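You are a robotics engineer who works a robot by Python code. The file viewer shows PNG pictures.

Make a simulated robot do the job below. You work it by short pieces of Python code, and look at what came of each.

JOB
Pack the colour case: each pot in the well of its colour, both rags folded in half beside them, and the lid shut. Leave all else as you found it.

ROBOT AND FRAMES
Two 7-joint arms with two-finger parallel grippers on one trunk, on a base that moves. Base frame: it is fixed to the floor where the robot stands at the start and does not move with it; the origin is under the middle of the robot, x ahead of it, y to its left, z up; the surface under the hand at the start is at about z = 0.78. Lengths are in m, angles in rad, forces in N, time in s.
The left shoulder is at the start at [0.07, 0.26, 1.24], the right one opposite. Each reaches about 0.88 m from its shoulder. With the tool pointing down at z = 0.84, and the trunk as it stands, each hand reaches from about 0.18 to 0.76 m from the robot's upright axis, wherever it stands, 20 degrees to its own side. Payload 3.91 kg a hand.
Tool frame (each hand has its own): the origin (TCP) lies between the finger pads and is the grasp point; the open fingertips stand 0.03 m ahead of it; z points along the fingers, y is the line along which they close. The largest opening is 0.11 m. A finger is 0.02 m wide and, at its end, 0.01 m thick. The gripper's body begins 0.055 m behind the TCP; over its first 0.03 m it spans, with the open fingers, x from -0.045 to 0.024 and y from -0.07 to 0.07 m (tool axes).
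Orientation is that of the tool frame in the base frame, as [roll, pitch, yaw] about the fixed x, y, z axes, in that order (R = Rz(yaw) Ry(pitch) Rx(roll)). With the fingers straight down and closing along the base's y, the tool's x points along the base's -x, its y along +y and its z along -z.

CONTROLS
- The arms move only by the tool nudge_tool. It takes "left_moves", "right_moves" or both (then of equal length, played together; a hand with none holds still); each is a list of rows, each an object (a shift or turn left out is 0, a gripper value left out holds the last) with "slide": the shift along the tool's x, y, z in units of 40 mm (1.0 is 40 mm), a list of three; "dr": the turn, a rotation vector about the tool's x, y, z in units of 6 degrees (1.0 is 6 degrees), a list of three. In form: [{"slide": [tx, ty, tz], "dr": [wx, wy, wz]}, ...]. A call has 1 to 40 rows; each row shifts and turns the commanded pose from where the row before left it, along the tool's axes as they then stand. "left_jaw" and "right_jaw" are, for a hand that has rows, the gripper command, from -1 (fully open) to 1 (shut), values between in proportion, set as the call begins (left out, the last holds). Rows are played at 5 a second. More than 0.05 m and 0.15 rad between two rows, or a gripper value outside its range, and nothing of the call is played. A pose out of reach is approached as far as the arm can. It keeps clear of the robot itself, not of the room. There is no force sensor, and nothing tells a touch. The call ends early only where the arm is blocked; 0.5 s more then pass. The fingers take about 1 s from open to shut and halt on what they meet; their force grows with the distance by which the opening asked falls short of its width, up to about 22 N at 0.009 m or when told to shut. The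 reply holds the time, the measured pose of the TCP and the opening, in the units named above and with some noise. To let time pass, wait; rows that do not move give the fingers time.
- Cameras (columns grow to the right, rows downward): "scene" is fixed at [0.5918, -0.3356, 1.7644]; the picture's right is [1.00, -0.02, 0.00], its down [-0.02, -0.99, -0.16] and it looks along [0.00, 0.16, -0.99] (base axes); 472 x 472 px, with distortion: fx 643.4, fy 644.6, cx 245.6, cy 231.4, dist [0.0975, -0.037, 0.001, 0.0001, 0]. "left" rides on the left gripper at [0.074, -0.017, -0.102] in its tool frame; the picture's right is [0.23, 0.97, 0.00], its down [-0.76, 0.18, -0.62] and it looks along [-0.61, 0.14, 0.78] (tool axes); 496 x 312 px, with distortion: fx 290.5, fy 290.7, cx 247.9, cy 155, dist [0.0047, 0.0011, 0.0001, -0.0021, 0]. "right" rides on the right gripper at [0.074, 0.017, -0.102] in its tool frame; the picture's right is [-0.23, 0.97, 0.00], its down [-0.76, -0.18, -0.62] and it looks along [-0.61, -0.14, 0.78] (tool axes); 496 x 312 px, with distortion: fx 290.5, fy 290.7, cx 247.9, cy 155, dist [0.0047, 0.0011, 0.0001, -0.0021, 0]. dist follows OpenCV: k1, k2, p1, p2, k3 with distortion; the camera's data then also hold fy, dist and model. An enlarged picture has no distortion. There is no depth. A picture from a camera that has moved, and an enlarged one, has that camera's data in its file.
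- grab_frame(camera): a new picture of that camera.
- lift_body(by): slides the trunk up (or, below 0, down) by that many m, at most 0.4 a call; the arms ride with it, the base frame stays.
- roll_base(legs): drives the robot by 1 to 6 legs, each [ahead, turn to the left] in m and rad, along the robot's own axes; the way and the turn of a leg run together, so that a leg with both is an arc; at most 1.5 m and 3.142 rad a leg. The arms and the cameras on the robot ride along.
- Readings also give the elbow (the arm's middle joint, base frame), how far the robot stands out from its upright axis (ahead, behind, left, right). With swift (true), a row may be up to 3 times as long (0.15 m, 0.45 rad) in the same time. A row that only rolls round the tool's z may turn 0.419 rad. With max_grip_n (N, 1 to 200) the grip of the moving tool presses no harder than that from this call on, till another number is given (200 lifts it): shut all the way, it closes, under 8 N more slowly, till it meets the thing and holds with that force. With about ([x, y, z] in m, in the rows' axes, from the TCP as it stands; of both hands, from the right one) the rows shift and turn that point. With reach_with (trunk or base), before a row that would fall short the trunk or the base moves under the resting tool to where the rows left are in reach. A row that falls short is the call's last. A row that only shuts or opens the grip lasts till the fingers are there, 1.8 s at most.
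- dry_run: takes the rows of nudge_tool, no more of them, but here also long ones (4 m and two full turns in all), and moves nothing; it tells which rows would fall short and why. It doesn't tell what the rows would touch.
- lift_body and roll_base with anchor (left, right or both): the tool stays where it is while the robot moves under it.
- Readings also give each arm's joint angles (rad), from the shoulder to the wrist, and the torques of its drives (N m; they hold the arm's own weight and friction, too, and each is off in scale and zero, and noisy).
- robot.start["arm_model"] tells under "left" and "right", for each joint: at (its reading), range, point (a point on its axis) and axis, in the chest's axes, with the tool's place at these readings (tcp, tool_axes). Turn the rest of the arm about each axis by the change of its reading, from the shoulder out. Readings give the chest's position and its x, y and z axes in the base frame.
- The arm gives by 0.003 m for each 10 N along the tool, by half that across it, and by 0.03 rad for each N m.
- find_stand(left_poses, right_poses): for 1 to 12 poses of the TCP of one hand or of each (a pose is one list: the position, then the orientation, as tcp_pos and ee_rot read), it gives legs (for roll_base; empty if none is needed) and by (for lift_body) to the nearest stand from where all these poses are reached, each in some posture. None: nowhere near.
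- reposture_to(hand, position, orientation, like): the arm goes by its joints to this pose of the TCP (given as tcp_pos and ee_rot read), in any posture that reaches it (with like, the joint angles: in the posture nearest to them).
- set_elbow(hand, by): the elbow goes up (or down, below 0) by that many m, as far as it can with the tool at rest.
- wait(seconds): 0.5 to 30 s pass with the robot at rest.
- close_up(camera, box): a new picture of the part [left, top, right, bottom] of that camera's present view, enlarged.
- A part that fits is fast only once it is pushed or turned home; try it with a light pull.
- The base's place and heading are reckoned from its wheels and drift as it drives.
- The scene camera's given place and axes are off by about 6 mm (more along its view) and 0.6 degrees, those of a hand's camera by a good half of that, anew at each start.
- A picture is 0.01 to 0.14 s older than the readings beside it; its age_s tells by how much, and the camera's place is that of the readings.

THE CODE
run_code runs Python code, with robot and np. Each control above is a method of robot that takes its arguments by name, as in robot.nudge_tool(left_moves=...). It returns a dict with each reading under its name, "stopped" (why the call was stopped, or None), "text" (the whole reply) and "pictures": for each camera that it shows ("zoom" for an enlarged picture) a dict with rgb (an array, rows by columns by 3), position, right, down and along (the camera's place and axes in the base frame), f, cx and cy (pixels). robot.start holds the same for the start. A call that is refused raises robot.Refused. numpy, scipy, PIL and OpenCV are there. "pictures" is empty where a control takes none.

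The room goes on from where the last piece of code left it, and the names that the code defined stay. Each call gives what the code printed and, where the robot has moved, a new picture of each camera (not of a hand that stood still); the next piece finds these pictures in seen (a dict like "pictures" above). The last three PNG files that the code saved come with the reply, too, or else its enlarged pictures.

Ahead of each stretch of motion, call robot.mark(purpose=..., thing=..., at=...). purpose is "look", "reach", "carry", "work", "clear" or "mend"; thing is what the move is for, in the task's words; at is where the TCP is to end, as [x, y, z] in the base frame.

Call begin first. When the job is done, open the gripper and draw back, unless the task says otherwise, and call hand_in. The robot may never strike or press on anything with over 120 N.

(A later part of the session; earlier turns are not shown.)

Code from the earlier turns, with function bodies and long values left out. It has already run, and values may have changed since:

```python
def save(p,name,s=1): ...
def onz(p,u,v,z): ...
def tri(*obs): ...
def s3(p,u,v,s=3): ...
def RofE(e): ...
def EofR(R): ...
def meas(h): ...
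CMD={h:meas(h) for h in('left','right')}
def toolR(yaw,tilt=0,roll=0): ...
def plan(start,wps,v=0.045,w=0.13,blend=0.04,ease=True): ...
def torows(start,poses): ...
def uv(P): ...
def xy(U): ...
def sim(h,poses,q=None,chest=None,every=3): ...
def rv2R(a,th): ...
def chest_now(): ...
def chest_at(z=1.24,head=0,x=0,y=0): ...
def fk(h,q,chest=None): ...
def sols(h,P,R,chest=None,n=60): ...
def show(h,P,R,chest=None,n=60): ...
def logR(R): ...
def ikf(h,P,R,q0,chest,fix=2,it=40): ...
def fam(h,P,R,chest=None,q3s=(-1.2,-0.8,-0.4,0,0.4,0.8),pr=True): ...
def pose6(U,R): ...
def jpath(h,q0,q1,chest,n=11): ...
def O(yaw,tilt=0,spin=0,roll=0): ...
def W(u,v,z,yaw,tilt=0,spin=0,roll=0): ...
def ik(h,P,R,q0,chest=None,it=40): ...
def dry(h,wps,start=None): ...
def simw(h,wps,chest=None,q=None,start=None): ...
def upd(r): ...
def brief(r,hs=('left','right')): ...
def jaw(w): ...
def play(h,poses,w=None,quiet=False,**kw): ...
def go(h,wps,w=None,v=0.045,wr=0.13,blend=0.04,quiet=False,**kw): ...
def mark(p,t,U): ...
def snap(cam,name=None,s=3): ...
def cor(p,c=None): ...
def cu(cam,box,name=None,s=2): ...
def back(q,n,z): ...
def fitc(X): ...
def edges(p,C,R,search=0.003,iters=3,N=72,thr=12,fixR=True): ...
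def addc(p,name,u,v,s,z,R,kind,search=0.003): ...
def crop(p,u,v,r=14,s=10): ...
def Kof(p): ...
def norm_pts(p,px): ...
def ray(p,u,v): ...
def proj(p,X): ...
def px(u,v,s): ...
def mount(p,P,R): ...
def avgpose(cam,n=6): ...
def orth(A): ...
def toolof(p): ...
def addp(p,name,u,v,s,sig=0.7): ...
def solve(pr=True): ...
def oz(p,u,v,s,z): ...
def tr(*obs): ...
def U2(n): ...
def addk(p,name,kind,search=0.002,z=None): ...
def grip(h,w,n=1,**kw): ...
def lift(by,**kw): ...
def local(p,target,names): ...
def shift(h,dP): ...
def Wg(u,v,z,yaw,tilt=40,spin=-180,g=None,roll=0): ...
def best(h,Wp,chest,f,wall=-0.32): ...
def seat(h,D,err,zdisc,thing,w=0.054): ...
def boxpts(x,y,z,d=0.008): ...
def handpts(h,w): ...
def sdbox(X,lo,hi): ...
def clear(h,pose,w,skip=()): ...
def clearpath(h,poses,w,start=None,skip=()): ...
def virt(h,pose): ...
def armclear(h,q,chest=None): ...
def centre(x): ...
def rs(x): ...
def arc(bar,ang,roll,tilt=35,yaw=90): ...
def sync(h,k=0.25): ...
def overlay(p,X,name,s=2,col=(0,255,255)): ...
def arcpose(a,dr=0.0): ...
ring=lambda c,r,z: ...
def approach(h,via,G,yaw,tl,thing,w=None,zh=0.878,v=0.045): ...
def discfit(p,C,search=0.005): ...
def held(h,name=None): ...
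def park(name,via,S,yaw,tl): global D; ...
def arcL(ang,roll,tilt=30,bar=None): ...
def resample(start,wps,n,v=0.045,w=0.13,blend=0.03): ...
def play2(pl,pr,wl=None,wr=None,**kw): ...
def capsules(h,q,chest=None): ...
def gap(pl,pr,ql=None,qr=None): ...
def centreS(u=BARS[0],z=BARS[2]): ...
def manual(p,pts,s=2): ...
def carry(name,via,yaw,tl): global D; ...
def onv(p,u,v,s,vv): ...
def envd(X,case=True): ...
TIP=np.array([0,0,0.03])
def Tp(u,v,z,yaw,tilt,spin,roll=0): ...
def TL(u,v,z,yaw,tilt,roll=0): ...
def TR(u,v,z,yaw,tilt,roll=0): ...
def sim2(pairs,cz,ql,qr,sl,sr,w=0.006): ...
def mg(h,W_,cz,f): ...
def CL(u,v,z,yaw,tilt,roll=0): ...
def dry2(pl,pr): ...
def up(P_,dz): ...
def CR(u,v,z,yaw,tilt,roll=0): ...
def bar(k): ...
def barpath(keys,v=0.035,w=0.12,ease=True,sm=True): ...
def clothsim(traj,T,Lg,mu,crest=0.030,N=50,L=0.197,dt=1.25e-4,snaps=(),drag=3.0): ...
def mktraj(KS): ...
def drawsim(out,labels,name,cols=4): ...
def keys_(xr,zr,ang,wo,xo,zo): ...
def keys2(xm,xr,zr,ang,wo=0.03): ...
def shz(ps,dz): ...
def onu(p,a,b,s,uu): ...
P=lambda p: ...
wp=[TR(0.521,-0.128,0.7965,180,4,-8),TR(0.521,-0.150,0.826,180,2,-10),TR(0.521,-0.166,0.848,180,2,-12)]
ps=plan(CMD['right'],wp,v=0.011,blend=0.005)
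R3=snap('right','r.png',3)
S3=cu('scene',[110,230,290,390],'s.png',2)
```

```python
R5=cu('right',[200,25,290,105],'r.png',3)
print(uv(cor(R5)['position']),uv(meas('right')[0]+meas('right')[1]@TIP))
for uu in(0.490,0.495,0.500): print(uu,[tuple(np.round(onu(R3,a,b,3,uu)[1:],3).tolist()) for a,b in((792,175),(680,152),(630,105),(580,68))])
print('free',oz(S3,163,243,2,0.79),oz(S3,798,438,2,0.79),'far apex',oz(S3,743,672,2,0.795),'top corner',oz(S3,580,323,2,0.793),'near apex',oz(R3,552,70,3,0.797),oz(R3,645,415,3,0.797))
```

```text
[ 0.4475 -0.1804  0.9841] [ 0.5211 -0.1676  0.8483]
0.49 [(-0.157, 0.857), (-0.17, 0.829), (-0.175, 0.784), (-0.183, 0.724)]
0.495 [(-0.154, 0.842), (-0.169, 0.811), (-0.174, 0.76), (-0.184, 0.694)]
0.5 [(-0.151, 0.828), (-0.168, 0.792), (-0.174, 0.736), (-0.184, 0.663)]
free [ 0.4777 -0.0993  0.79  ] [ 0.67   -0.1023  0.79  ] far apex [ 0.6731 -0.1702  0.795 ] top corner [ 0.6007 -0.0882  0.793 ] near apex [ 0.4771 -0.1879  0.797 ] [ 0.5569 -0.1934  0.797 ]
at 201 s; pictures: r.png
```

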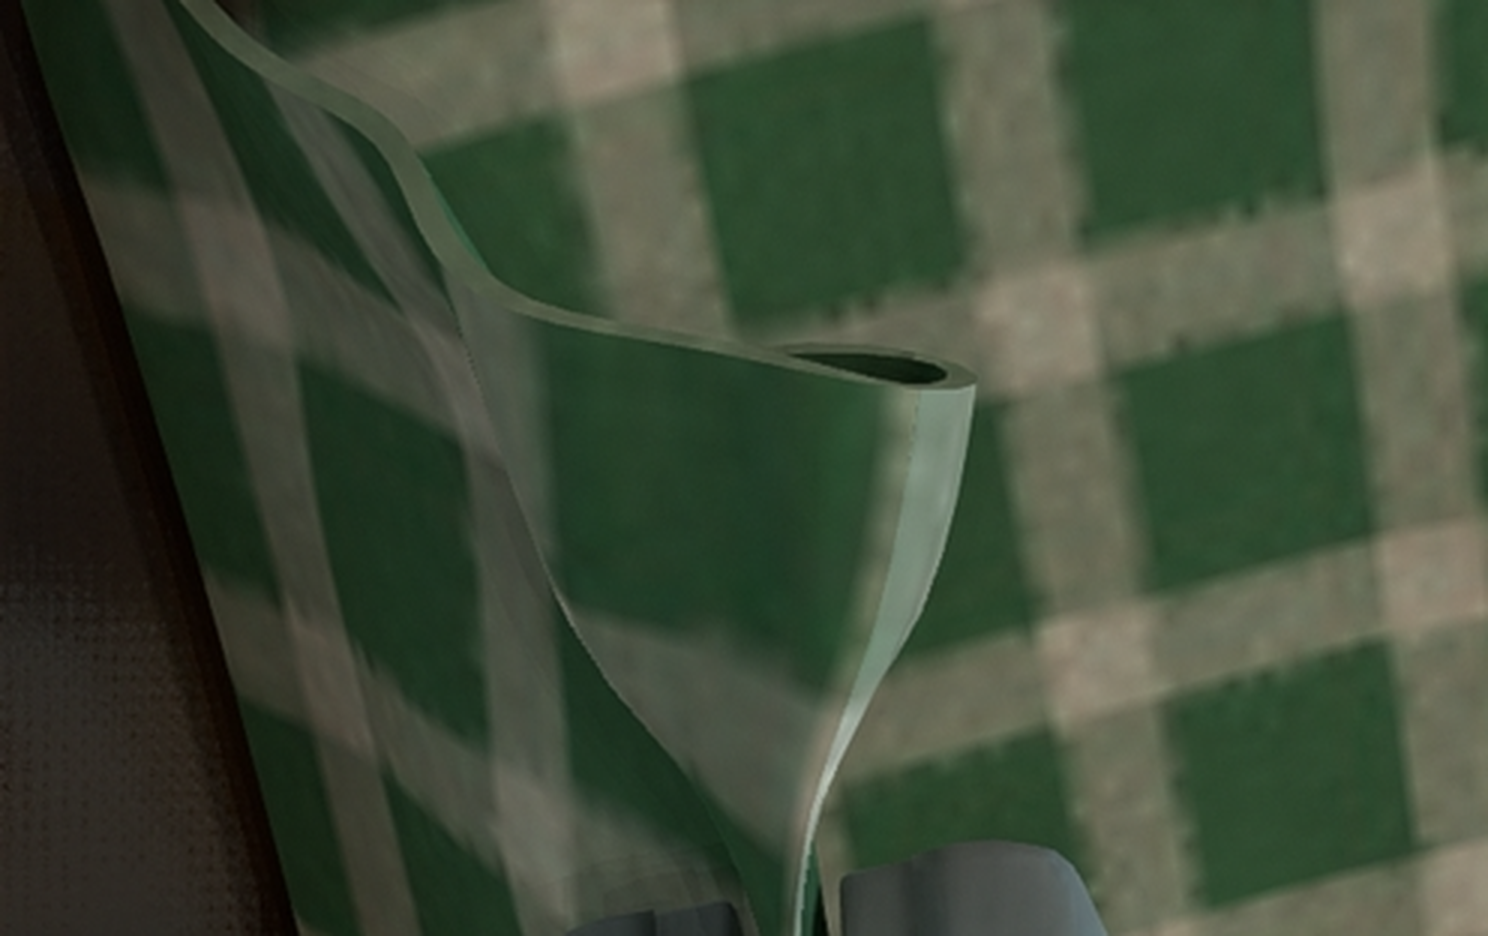

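```python
sync('right')
wp=[TR(0.522,-0.146,0.828,180,2,-14),TR(0.524,-0.126,0.803,178,2,-20)]
ps=plan(CMD['right'],wp,v=0.011,blend=0.008); print(len(ps),dry('right',ps),clearpath('right',ps,0.003))
play('right',ps)
R3=snap('right','r.png',3); S3=cu('scene',[110,230,290,390],'s.png',2)
```

```text
7 every row is in reach {'lid': (141, 'body', 6), 'back': (245, 'wrist', 2), 'right': (124, 'wrist', 0), 'table': (15, 'tip', 6), 'case': (34, 'tip', 2), 'pots': (62, 'tip', 6), 'shelf': (124, 'wrist', 0)}
stopped: None t 202.5 chest [-0.0002, -0.0013, 1.2695]
right uv [ 0.5255 -0.1374  0.8313] dP(mm) [ 0.9 -1.1  0.1] dR(deg) [ 0.25  0.01 -0.08] w 0.003 
   q [1.518, -0.227, 2.257, 1.778, 1.244, -0.278, -2.82] elbow [ 0.482 -0.056  1.231] tq [22.67, -0.04, -4.34, -0.69, 0.77, -0.19, -0.02]
at 202 s; pictures: scene, right, r.png, s.png
```

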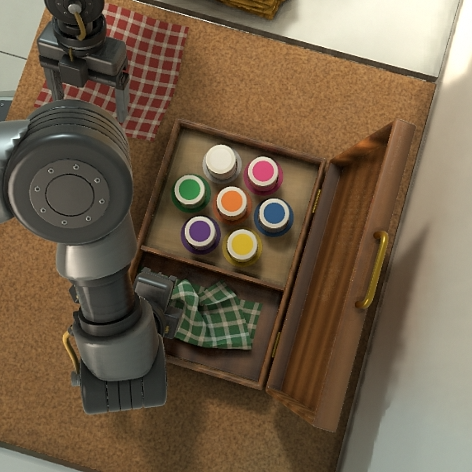

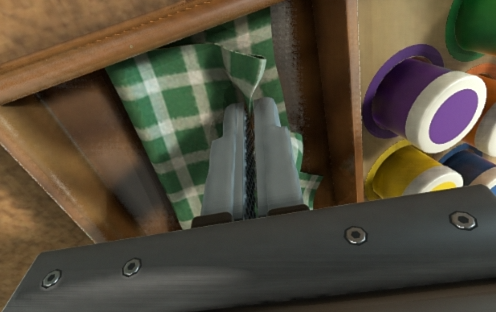

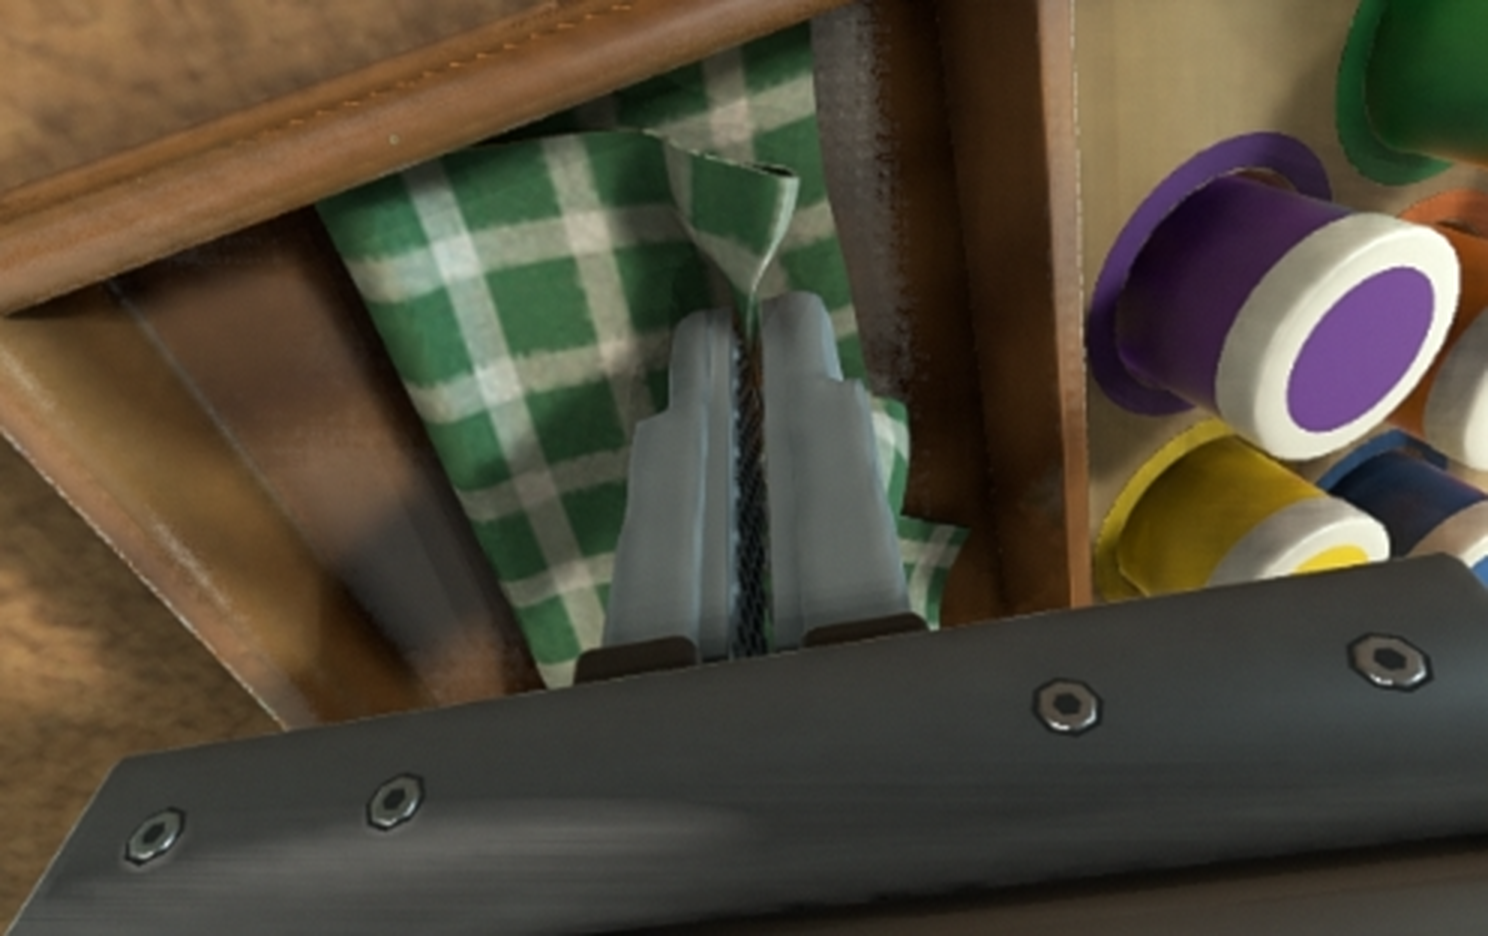

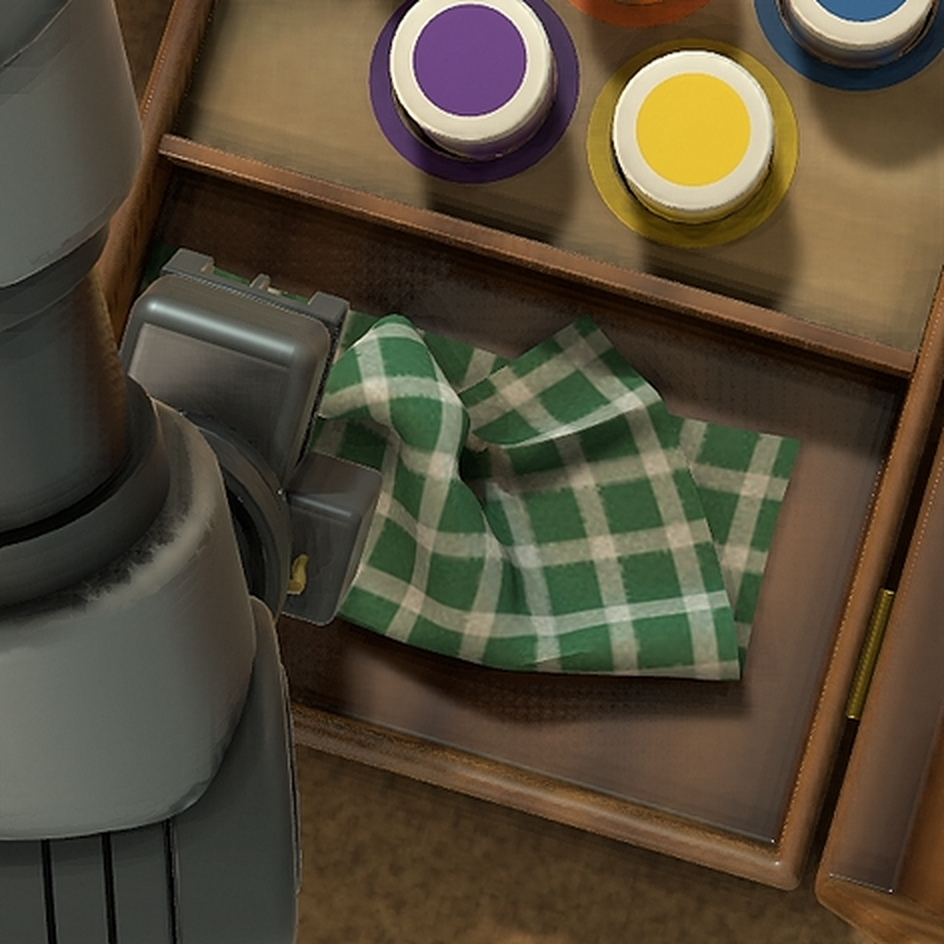

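```python
sync('right')
p_a=plan(CMD['right'],[TR(0.506,-0.127,0.801,180,7,-11)],v=0.008)
p_b=plan(p_a[-1],[TR(0.4925,-0.127,0.7995,180,7,-11)],v=0.004)
print(dry('right',p_a+p_b),clearpath('right',p_a+p_b,0.008))
play('right',p_a)
R4=cu('right',[180,20,320,150],'r2.png',2)
print('rim inner',[oz(R4,a,b,2,0.822) for a,b in((0,0),)])
```

```text
every row is in reach {'lid': (141, 'body', 0), 'back': (242, 'wrist', 3), 'right': (136, 'wrist', 0), 'table': (12, 'tip', 7), 'case': (5, 'tip', 8), 'pots': (57, 'body', 6), 'shelf': (132, 'wrist', 0)}
stopped: None t 203.6 chest [-0.0003, -0.0008, 1.2695]
right uv [ 0.5107 -0.1318  0.8296] dP(mm) [ 1.   0.8 -0.6] dR(deg) [-0.05  0.06  0.2 ] w 0.003 
   q [1.515, -0.349, 2.208, 1.77, 1.161, -0.148, -2.697] elbow [ 0.458 -0.019  1.231] tq [22.33, -0.3, -4.68, -0.8, 0.61, 0.11, 0.03]
rim inner [array([ 0.4511, -0.1564,  0.822 ])]
at 204 s; pictures: scene, right, r2.png
```

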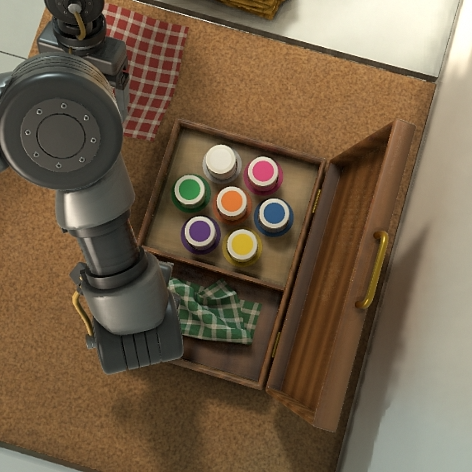

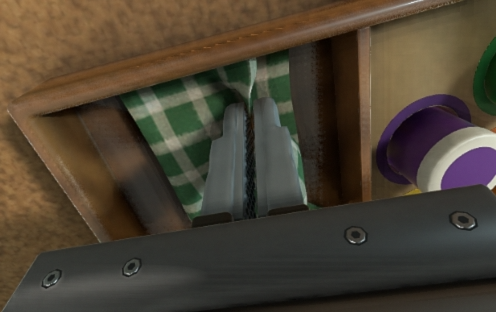

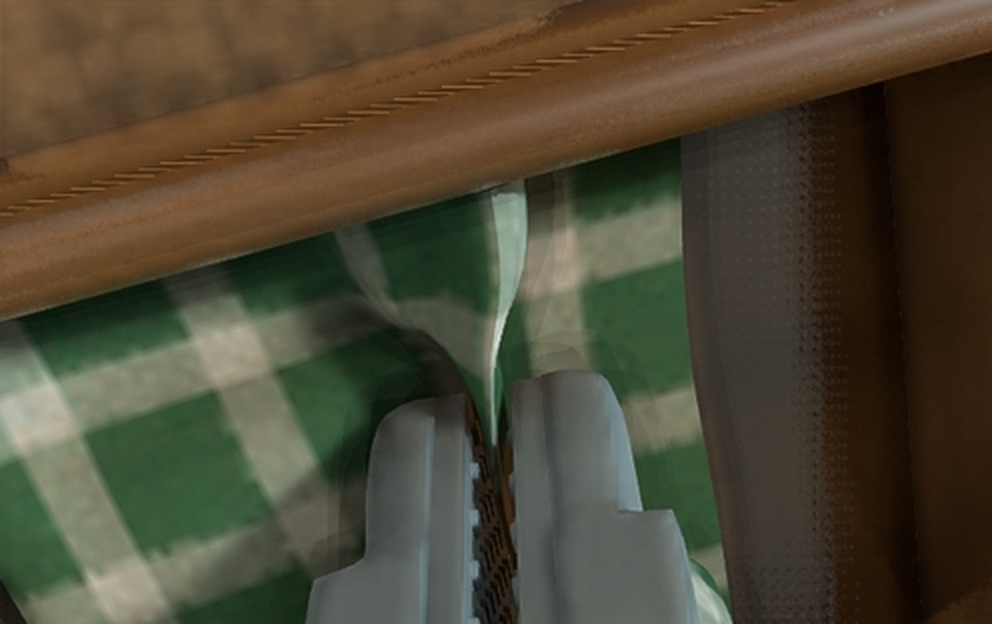

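```python
print('rim inner',[oz(R4,a,b,2,0.822) for a,b in((0,320),(525,178),(885,82))])
sync('right')
grip('right',0.008)
p_b=plan(CMD['right'],[TR(0.4925,-0.127,0.7985,180,7,-11)],v=0.004)
play('right',p_b)
print(uv(meas('right')[0]+meas('right')[1]@TIP))
R4=cu('right',[180,50,320,200],'r2.png',3)
```

```text
rim inner [array([ 0.4737, -0.1658,  0.822 ]), array([ 0.474 , -0.1204,  0.822 ]), array([ 0.4744, -0.0886,  0.822 ])]
stopped: None t 208.8 chest [-0.0003, -0.001, 1.2695]
right uv [ 0.5102 -0.1321  0.8288] dP(mm) [-0.6 -0.8 -0.4] dR(deg) [-0.04  0.1   0.16] w 0.008 
   q [1.515, -0.353, 2.208, 1.773, 1.161, -0.15, -2.697] elbow [ 0.456 -0.017  1.231] tq [23.05, -0.69, -4.8, -0.46, 0.48, 0.02, 0.06]
stopped: None t 210.1 chest [-0.0003, -0.0009, 1.2695]
right uv [ 0.4951 -0.1317  0.8283] dP(mm) [-1.   1.   0.6] dR(deg) [-0.05  0.12  0.2 ] w 0.008 
   q [1.508, -0.368, 2.21, 1.822, 1.166, -0.182, -2.728] elbow [ 0.454 -0.012  1.229] tq [22.46, -0.89, -4.67, -0.16, 0.5, 0.03, 0.01]
[ 0.4914 -0.1261  0.7991]
at 210 s; pictures: scene, right, r2.png
```

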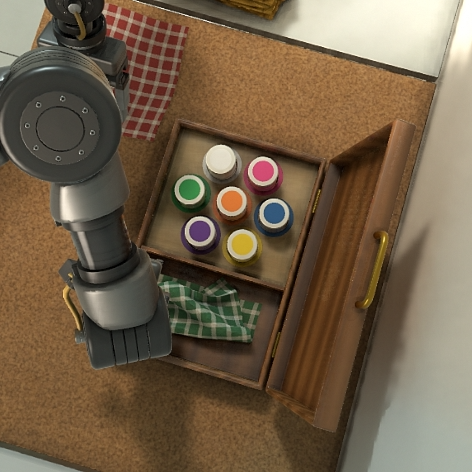

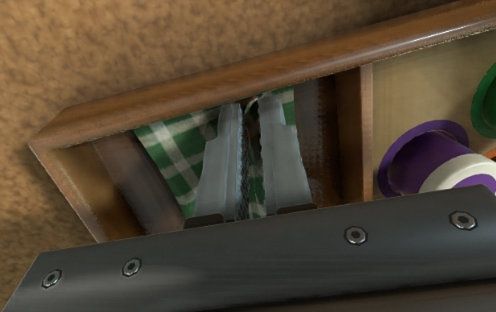

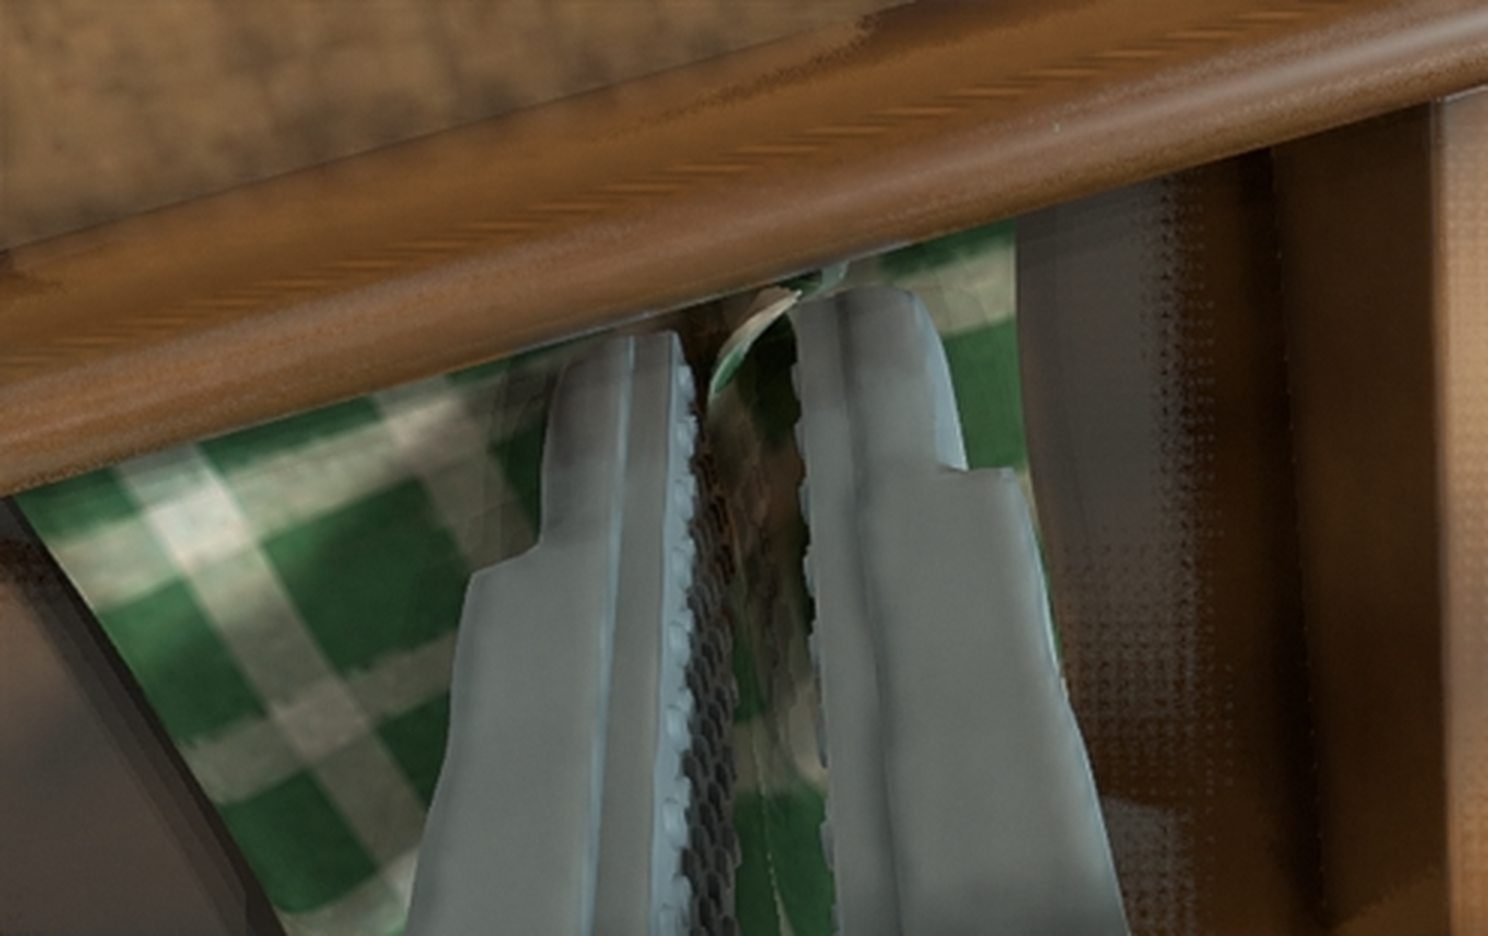

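```python
grip('right',0.002)
ps=plan(CMD['right'],[TR(0.513,-0.127,0.806,180,4,-22)],v=0.009); print(dry('right',ps))
play('right',ps)
R4=cu('right',[180,20,320,150],'r2.png',3); S3=cu('scene',[110,230,290,390],'s.png',2)
```

```text
stopped: None t 211.4 chest [-0.0003, -0.001, 1.2695]
right uv [ 0.4946 -0.1328  0.8286] dP(mm) [-1.5 -0.1  0.9] dR(deg) [-0.05  0.12  0.2 ] w 0.0023 
   q [1.51, -0.37, 2.21, 1.826, 1.168, -0.182, -2.73] elbow [ 0.456 -0.01   1.229] tq [22.09, -0.72, -4.67, -0.69, 0.46, 0.09, 0.1]
every row is in reach
stopped: None t 212.6 chest [-0.0003, -0.0011, 1.2695]
right uv [ 0.5131 -0.1386  0.8347] dP(mm) [-2.  -0.4  1. ] dR(deg) [ 0.33 -0.03 -0.21] w 0.0023 
   q [1.51, -0.208, 2.244, 1.784, 1.306, -0.244, -2.894] elbow [ 0.486 -0.064  1.224] tq [22.54, -0.93, -3.69, -1.01, 0.93, -0.13, 0.04]
at 213 s; pictures: scene, right, r2.png, s.png
```

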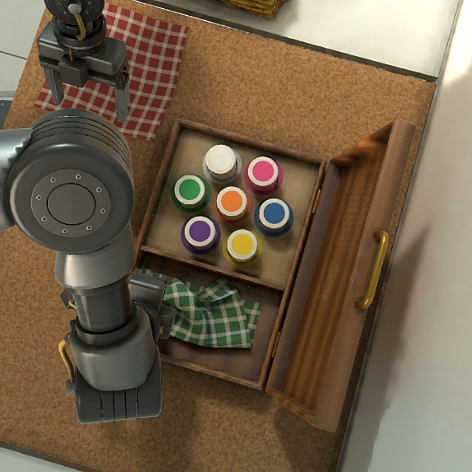

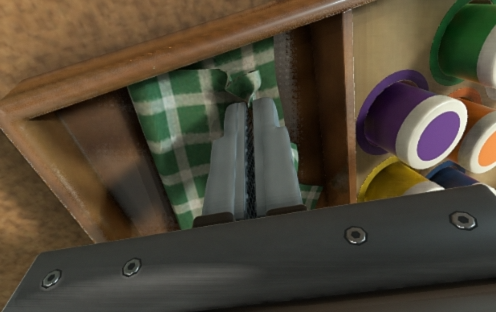

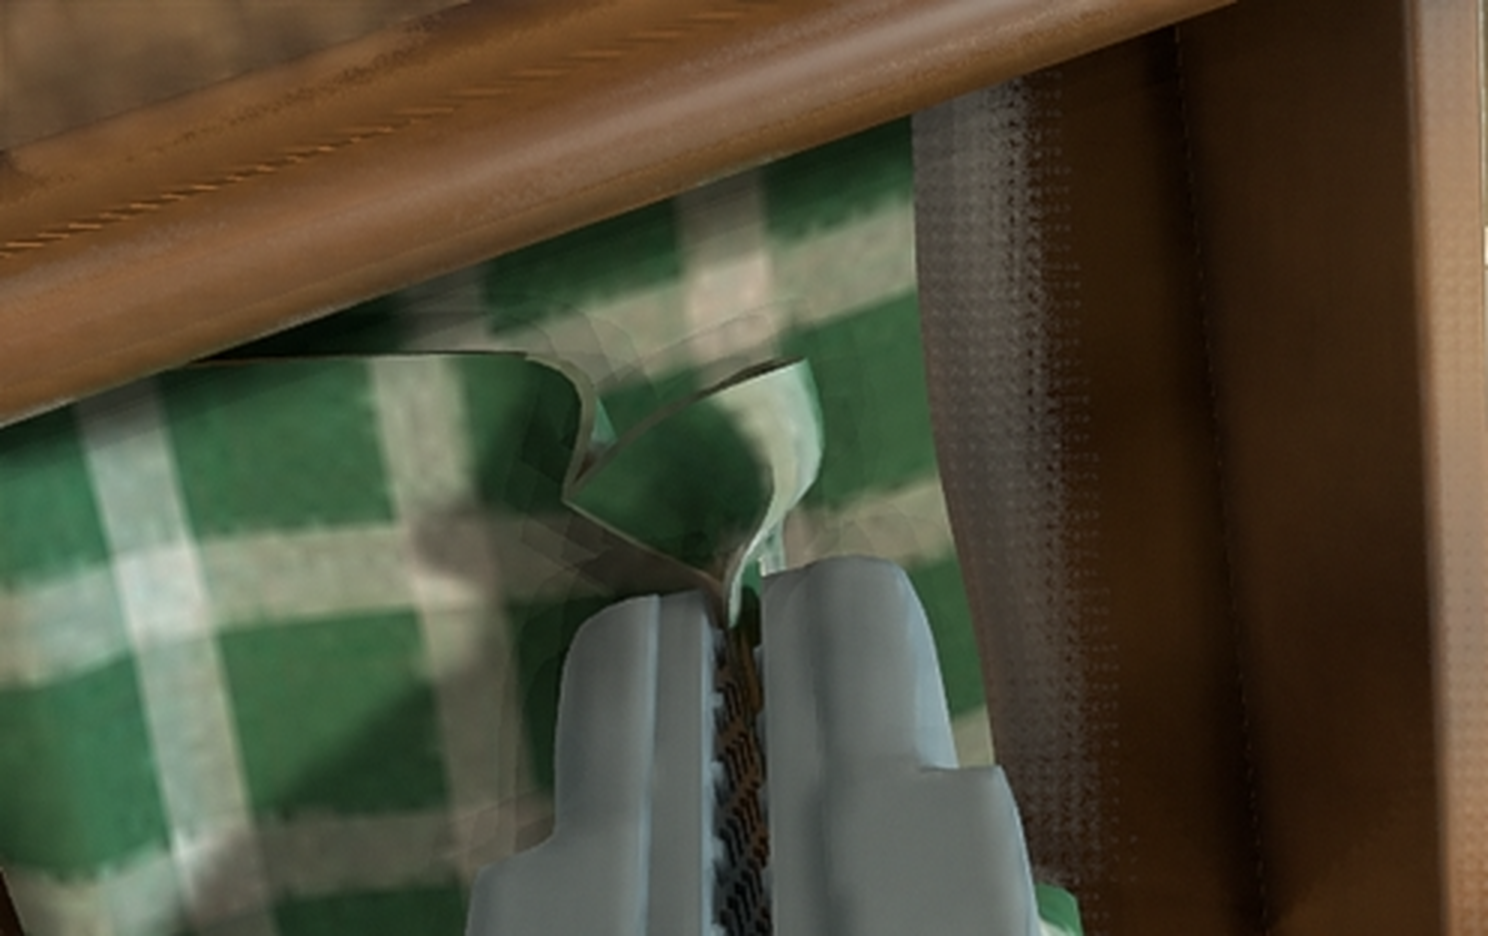

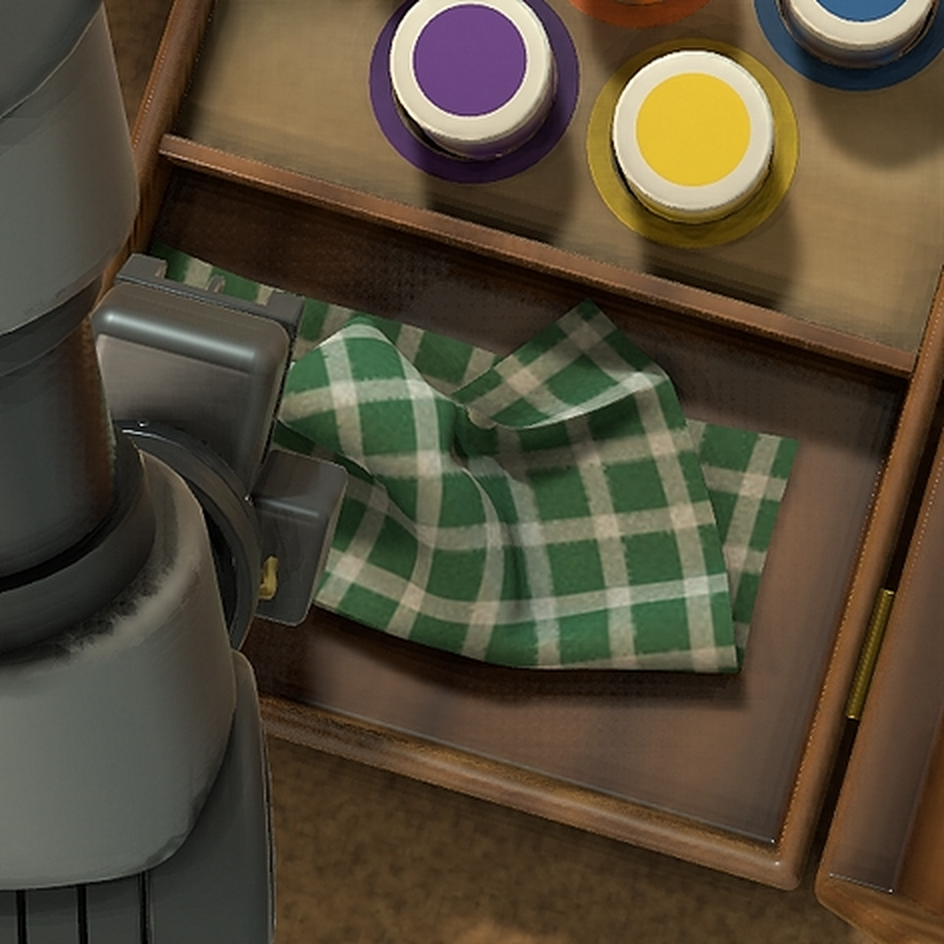

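```python
sync('right')
ps=plan(CMD['right'],[TR(0.517,-0.122,0.798,180,4,-16)],v=0.008); print(dry('right',ps))
play('right',ps,quiet=True)
grip('right',0.014)
print([oz(S3,a,b,2,0.805) for a,b in((668,375),(640,385),(590,405),(540,425),(495,425))],oz(S3,586,300,2,0.793))
for yw in(212,205,200):
    wp=[TR(0.520,-0.129,0.826,180,4,-16),TR(0.610,-0.112,0.835,yw,0,-12)]
    ps=plan(CMD['right'],wp,v=0.03,blend=0.015); t_=dry('right',ps+plan(ps[-1],[TR(0.612,-0.108,0.796,yw,0,-8)])); print(yw,len(ps),t_[:150],clearpath('right',ps,0.03))
    if t_.startswith('every'): break
```

```text
every row is in reach
stopped: None t 214.3 chest [-0.0003, -0.0011, 1.2695]
right uv [ 0.5194 -0.1299  0.827 ] dP(mm) [0.3 0.3 0.2] dR(deg) [-0.19 -0.18 -0.18] w 0.0143 
   q [1.504, -0.3, 2.22, 1.763, 1.208, -0.236, -2.756] elbow [ 0.469 -0.033  1.228] tq [22.61, -0.39, -4.4, -0.53, 0.6, -0.06, 0.02]
[array([ 0.6297, -0.0961,  0.805 ]), array([ 0.6228, -0.101 ,  0.805 ]), array([ 0.6108, -0.1103,  0.805 ]), array([ 0.5988, -0.1197,  0.805 ]), array([ 0.5865, -0.1232,  0.805 ])] [ 0.6005 -0.0814  0.793 ]
212 7 every row is in reach {'lid': (33, 'body', 6), 'back': (141, 'wrist', 6), 'right': (149, 'wrist', 0), 'table': (13, 'tip', 0), 'case': (19, 'tip', 0), 'pots': (32, 'tip', 6), 'shelf': (145, 'wrist', 0)}
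at 214 s; pictures: scene, right
```

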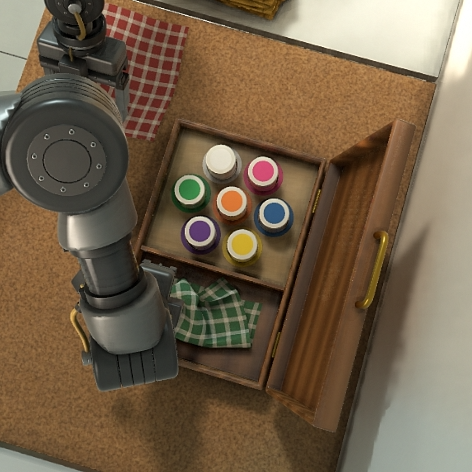

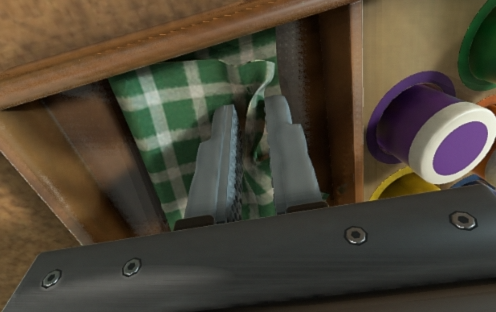

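```python
S3=cu('scene',[165,260,285,380],'s.png',2)
ps=plan(CMD['right'],[TR(0.520,-0.129,0.828,180,4,-16),TR(0.612,-0.110,0.832,212,0,-12)],v=0.028,blend=0.012)
ps=[CMD['right']]+ps
print(dry('right',ps))
mark('mend','green rag',[0.615,-0.11,0.826])
play('right',ps,w=0.030)
R3=snap('right','r.png',3)
```

```text
every row is in reach
stopped: None t 216.5 chest [0.0011, 0.0001, 1.2677]
right uv [ 0.6163 -0.1156  0.8606] dP(mm) [ 1.  -0.3 -0.7] dR(deg) [-0.04 -0.03  0.09] w 0.0303 
   q [1.534, -0.258, 2.107, 1.349, 1.236, 0.038, -2.936] elbow [ 0.478 -0.047  1.237] tq [25.88, -0.5, -5.16, -2.0, 0.36, -0.1, 0.0]
at 217 s; pictures: scene, right, s.png, r.png
```

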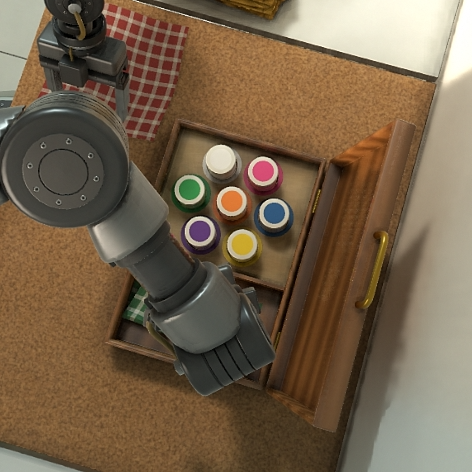

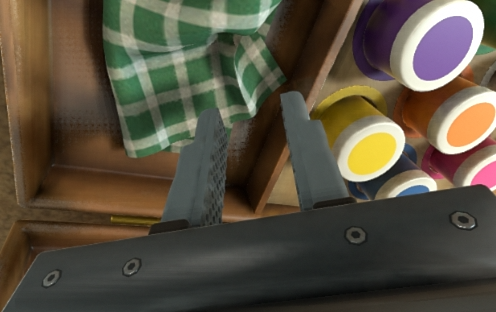

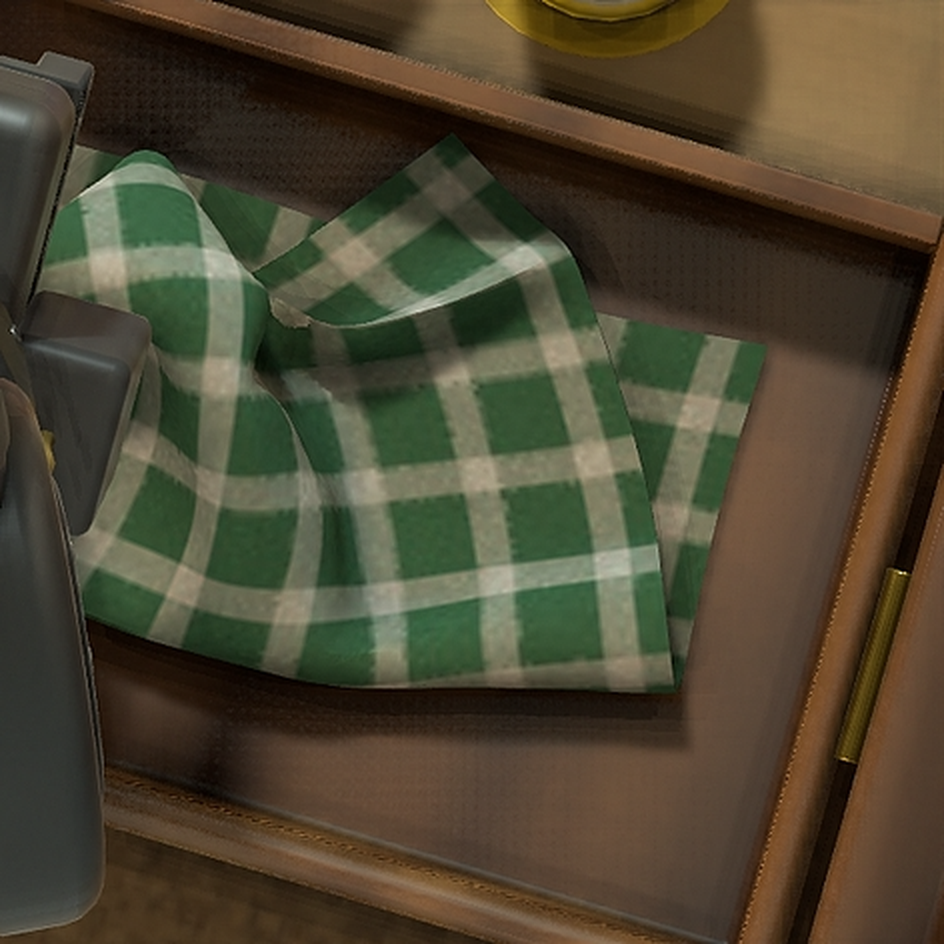

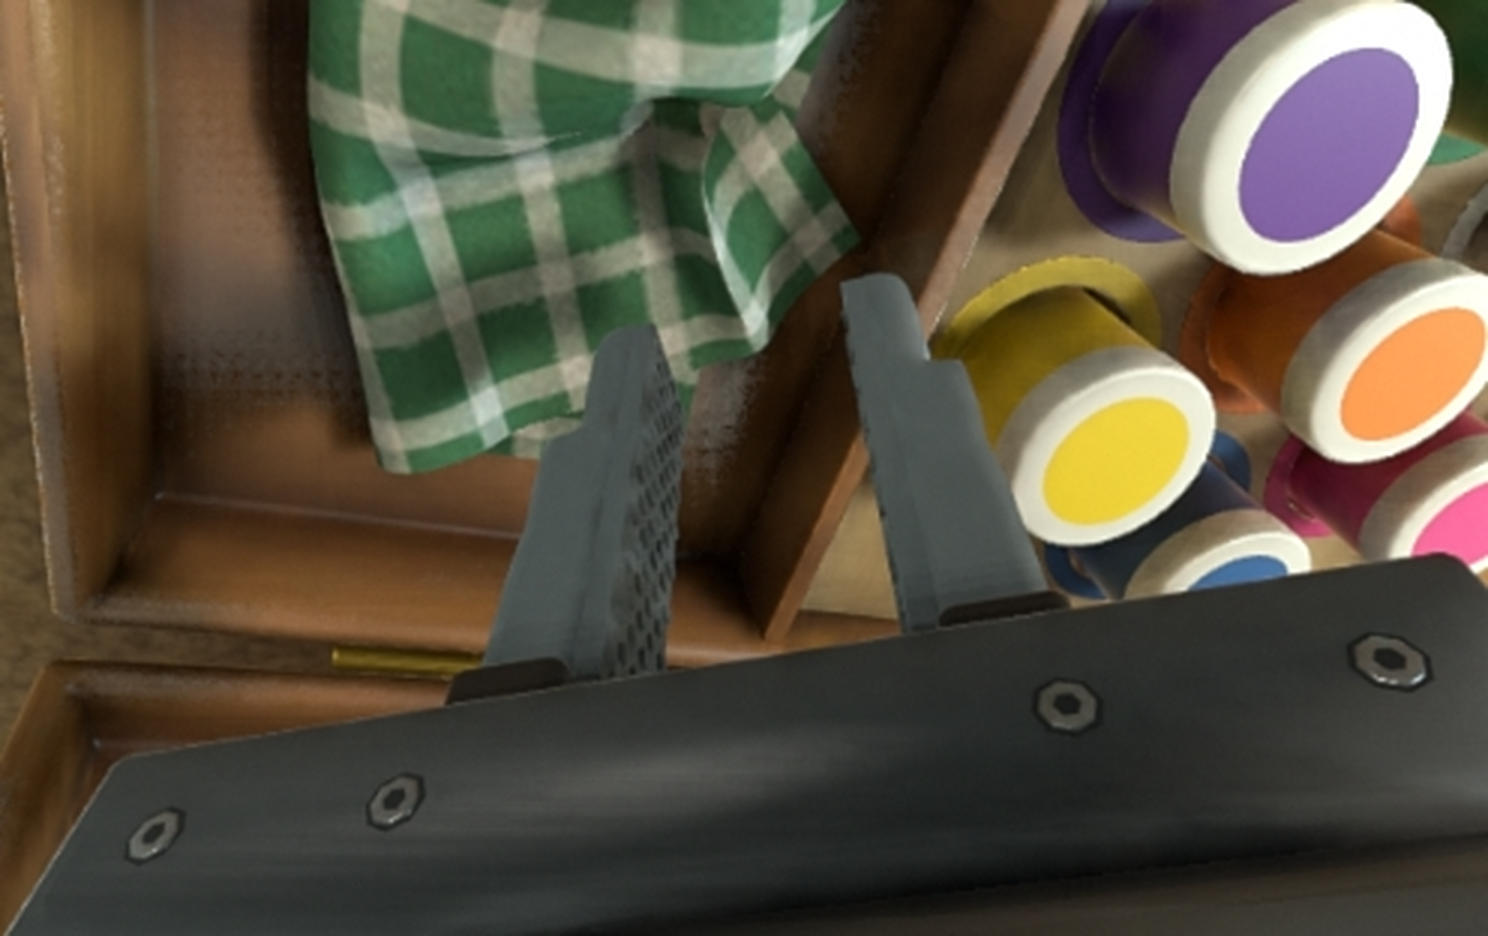

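```python
for nm,a,b in (('end',(757,352),(568,250)),('x1',(748,315),(535,262)),('x2',(716,222),(420,307)),('corner',(858,240),(452,133)),('s3x1',(672,340),(562,350)),('s3x2',(660,255),(452,375)),('s4x1',(568,380),(600,460))):
    print(nm,tr((R3,*a,3),(S3,*b,2)))
```

```text
end (array([ 0.6294, -0.0965,  0.7993]), [0.0004, 0.0004])
x1 (array([ 0.6235, -0.0999,  0.7946]), [0.0, 0.0])
x2 (array([ 0.6048, -0.1141,  0.7974]), [0.0003, 0.0003])
corner (array([ 0.6016, -0.0809,  0.793 ]), [0.0006, 0.0006])
s3x1 (array([ 0.6332, -0.1145,  0.7942]), [0.0001, 0.0001])
s3x2 (array([ 0.614 , -0.1241,  0.7984]), [0.0011, 0.0011])
s4x1 (array([ 0.6463, -0.1335,  0.7958]), [0.001, 0.001])
at 217 s; pictures: none, as the robot has not moved
```

```python
sync('right')
tg=TR(0.618,-0.1055,0.7897,212,0,-9)
ps=plan(CMD['right'],[TR(0.616,-0.108,0.812,212,0,-11),tg],v=0.011,blend=0.006); print(len(ps),dry('right',ps),clearpath('right',ps,0.030),clear('right',tg,0.025))
play('right',ps,w=0.025)
print(uv(meas('right')[0]+meas('right')[1]@TIP))
R4=cu('right',[170,20,330,170],'r2.png',2)
```

```text
5 every row is in reach {'lid': (19, 'body', 4), 'back': (137, 'wrist', 0), 'right': (187, 'wrist', 0), 'table': (2, 'tip', 4), 'case': (0, 'tip', 3), 'pots': (24, 'finger', 4), 'shelf': (215, 'cam', 0)} {'lid': (19, 'body'), 'back': (139, 'wrist'), 'right': (200, 'wrist'), 'table': (3, 'tip'), 'case': (2, 'tip'), 'pots': (26, 'finger'), 'shelf': (229, 'cam')}
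stopped: None t 218.0 chest [0.0003, 0.0011, 1.27]
right uv [ 0.6221 -0.1101  0.8215] dP(mm) [ 1.6 -0.6  2.2] dR(deg) [-0.15  0.18 -0.03] w 0.0252 
   q [1.459, -0.262, 2.129, 1.253, 1.129, 0.03, -2.861] elbow [ 0.477 -0.045  1.208] tq [23.31, -0.7, -4.0, -2.49, 0.01, -0.33, 0.07]
[ 0.6195 -0.1062  0.7919]
at 218 s; pictures: scene, right, r2.png
```

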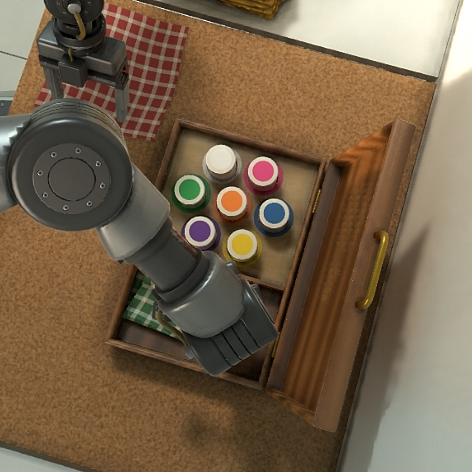

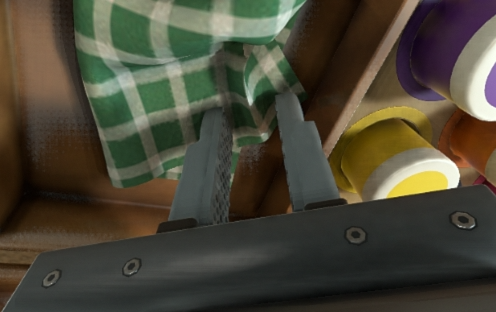

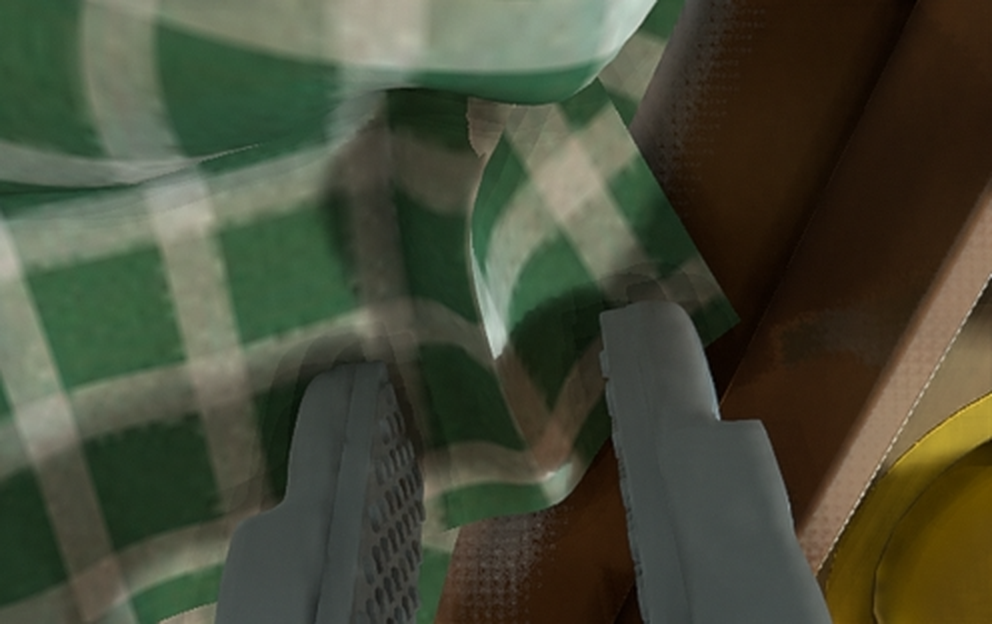

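```python
grip('right',0.0)
print(uv(meas('right')[0]+meas('right')[1]@TIP))
R4=cu('right',[170,20,330,170],'r2.png',2)
```

```text
stopped: None t 218.8 chest [0.0006, 0.0011, 1.2699]
right uv [ 0.6214 -0.1091  0.82  ] dP(mm) [0.9 0.4 0.7] dR(deg) [-0.16  0.1  -0.03] w 0.0023 
   q [1.457, -0.262, 2.129, 1.253, 1.127, 0.028, -2.861] elbow [ 0.475 -0.047  1.21 ] tq [24.32, -0.2, -4.18, -1.92, 0.32, 0.03, 0.01]
[ 0.6188 -0.1052  0.7904]
at 219 s; pictures: scene, right, r2.png
```

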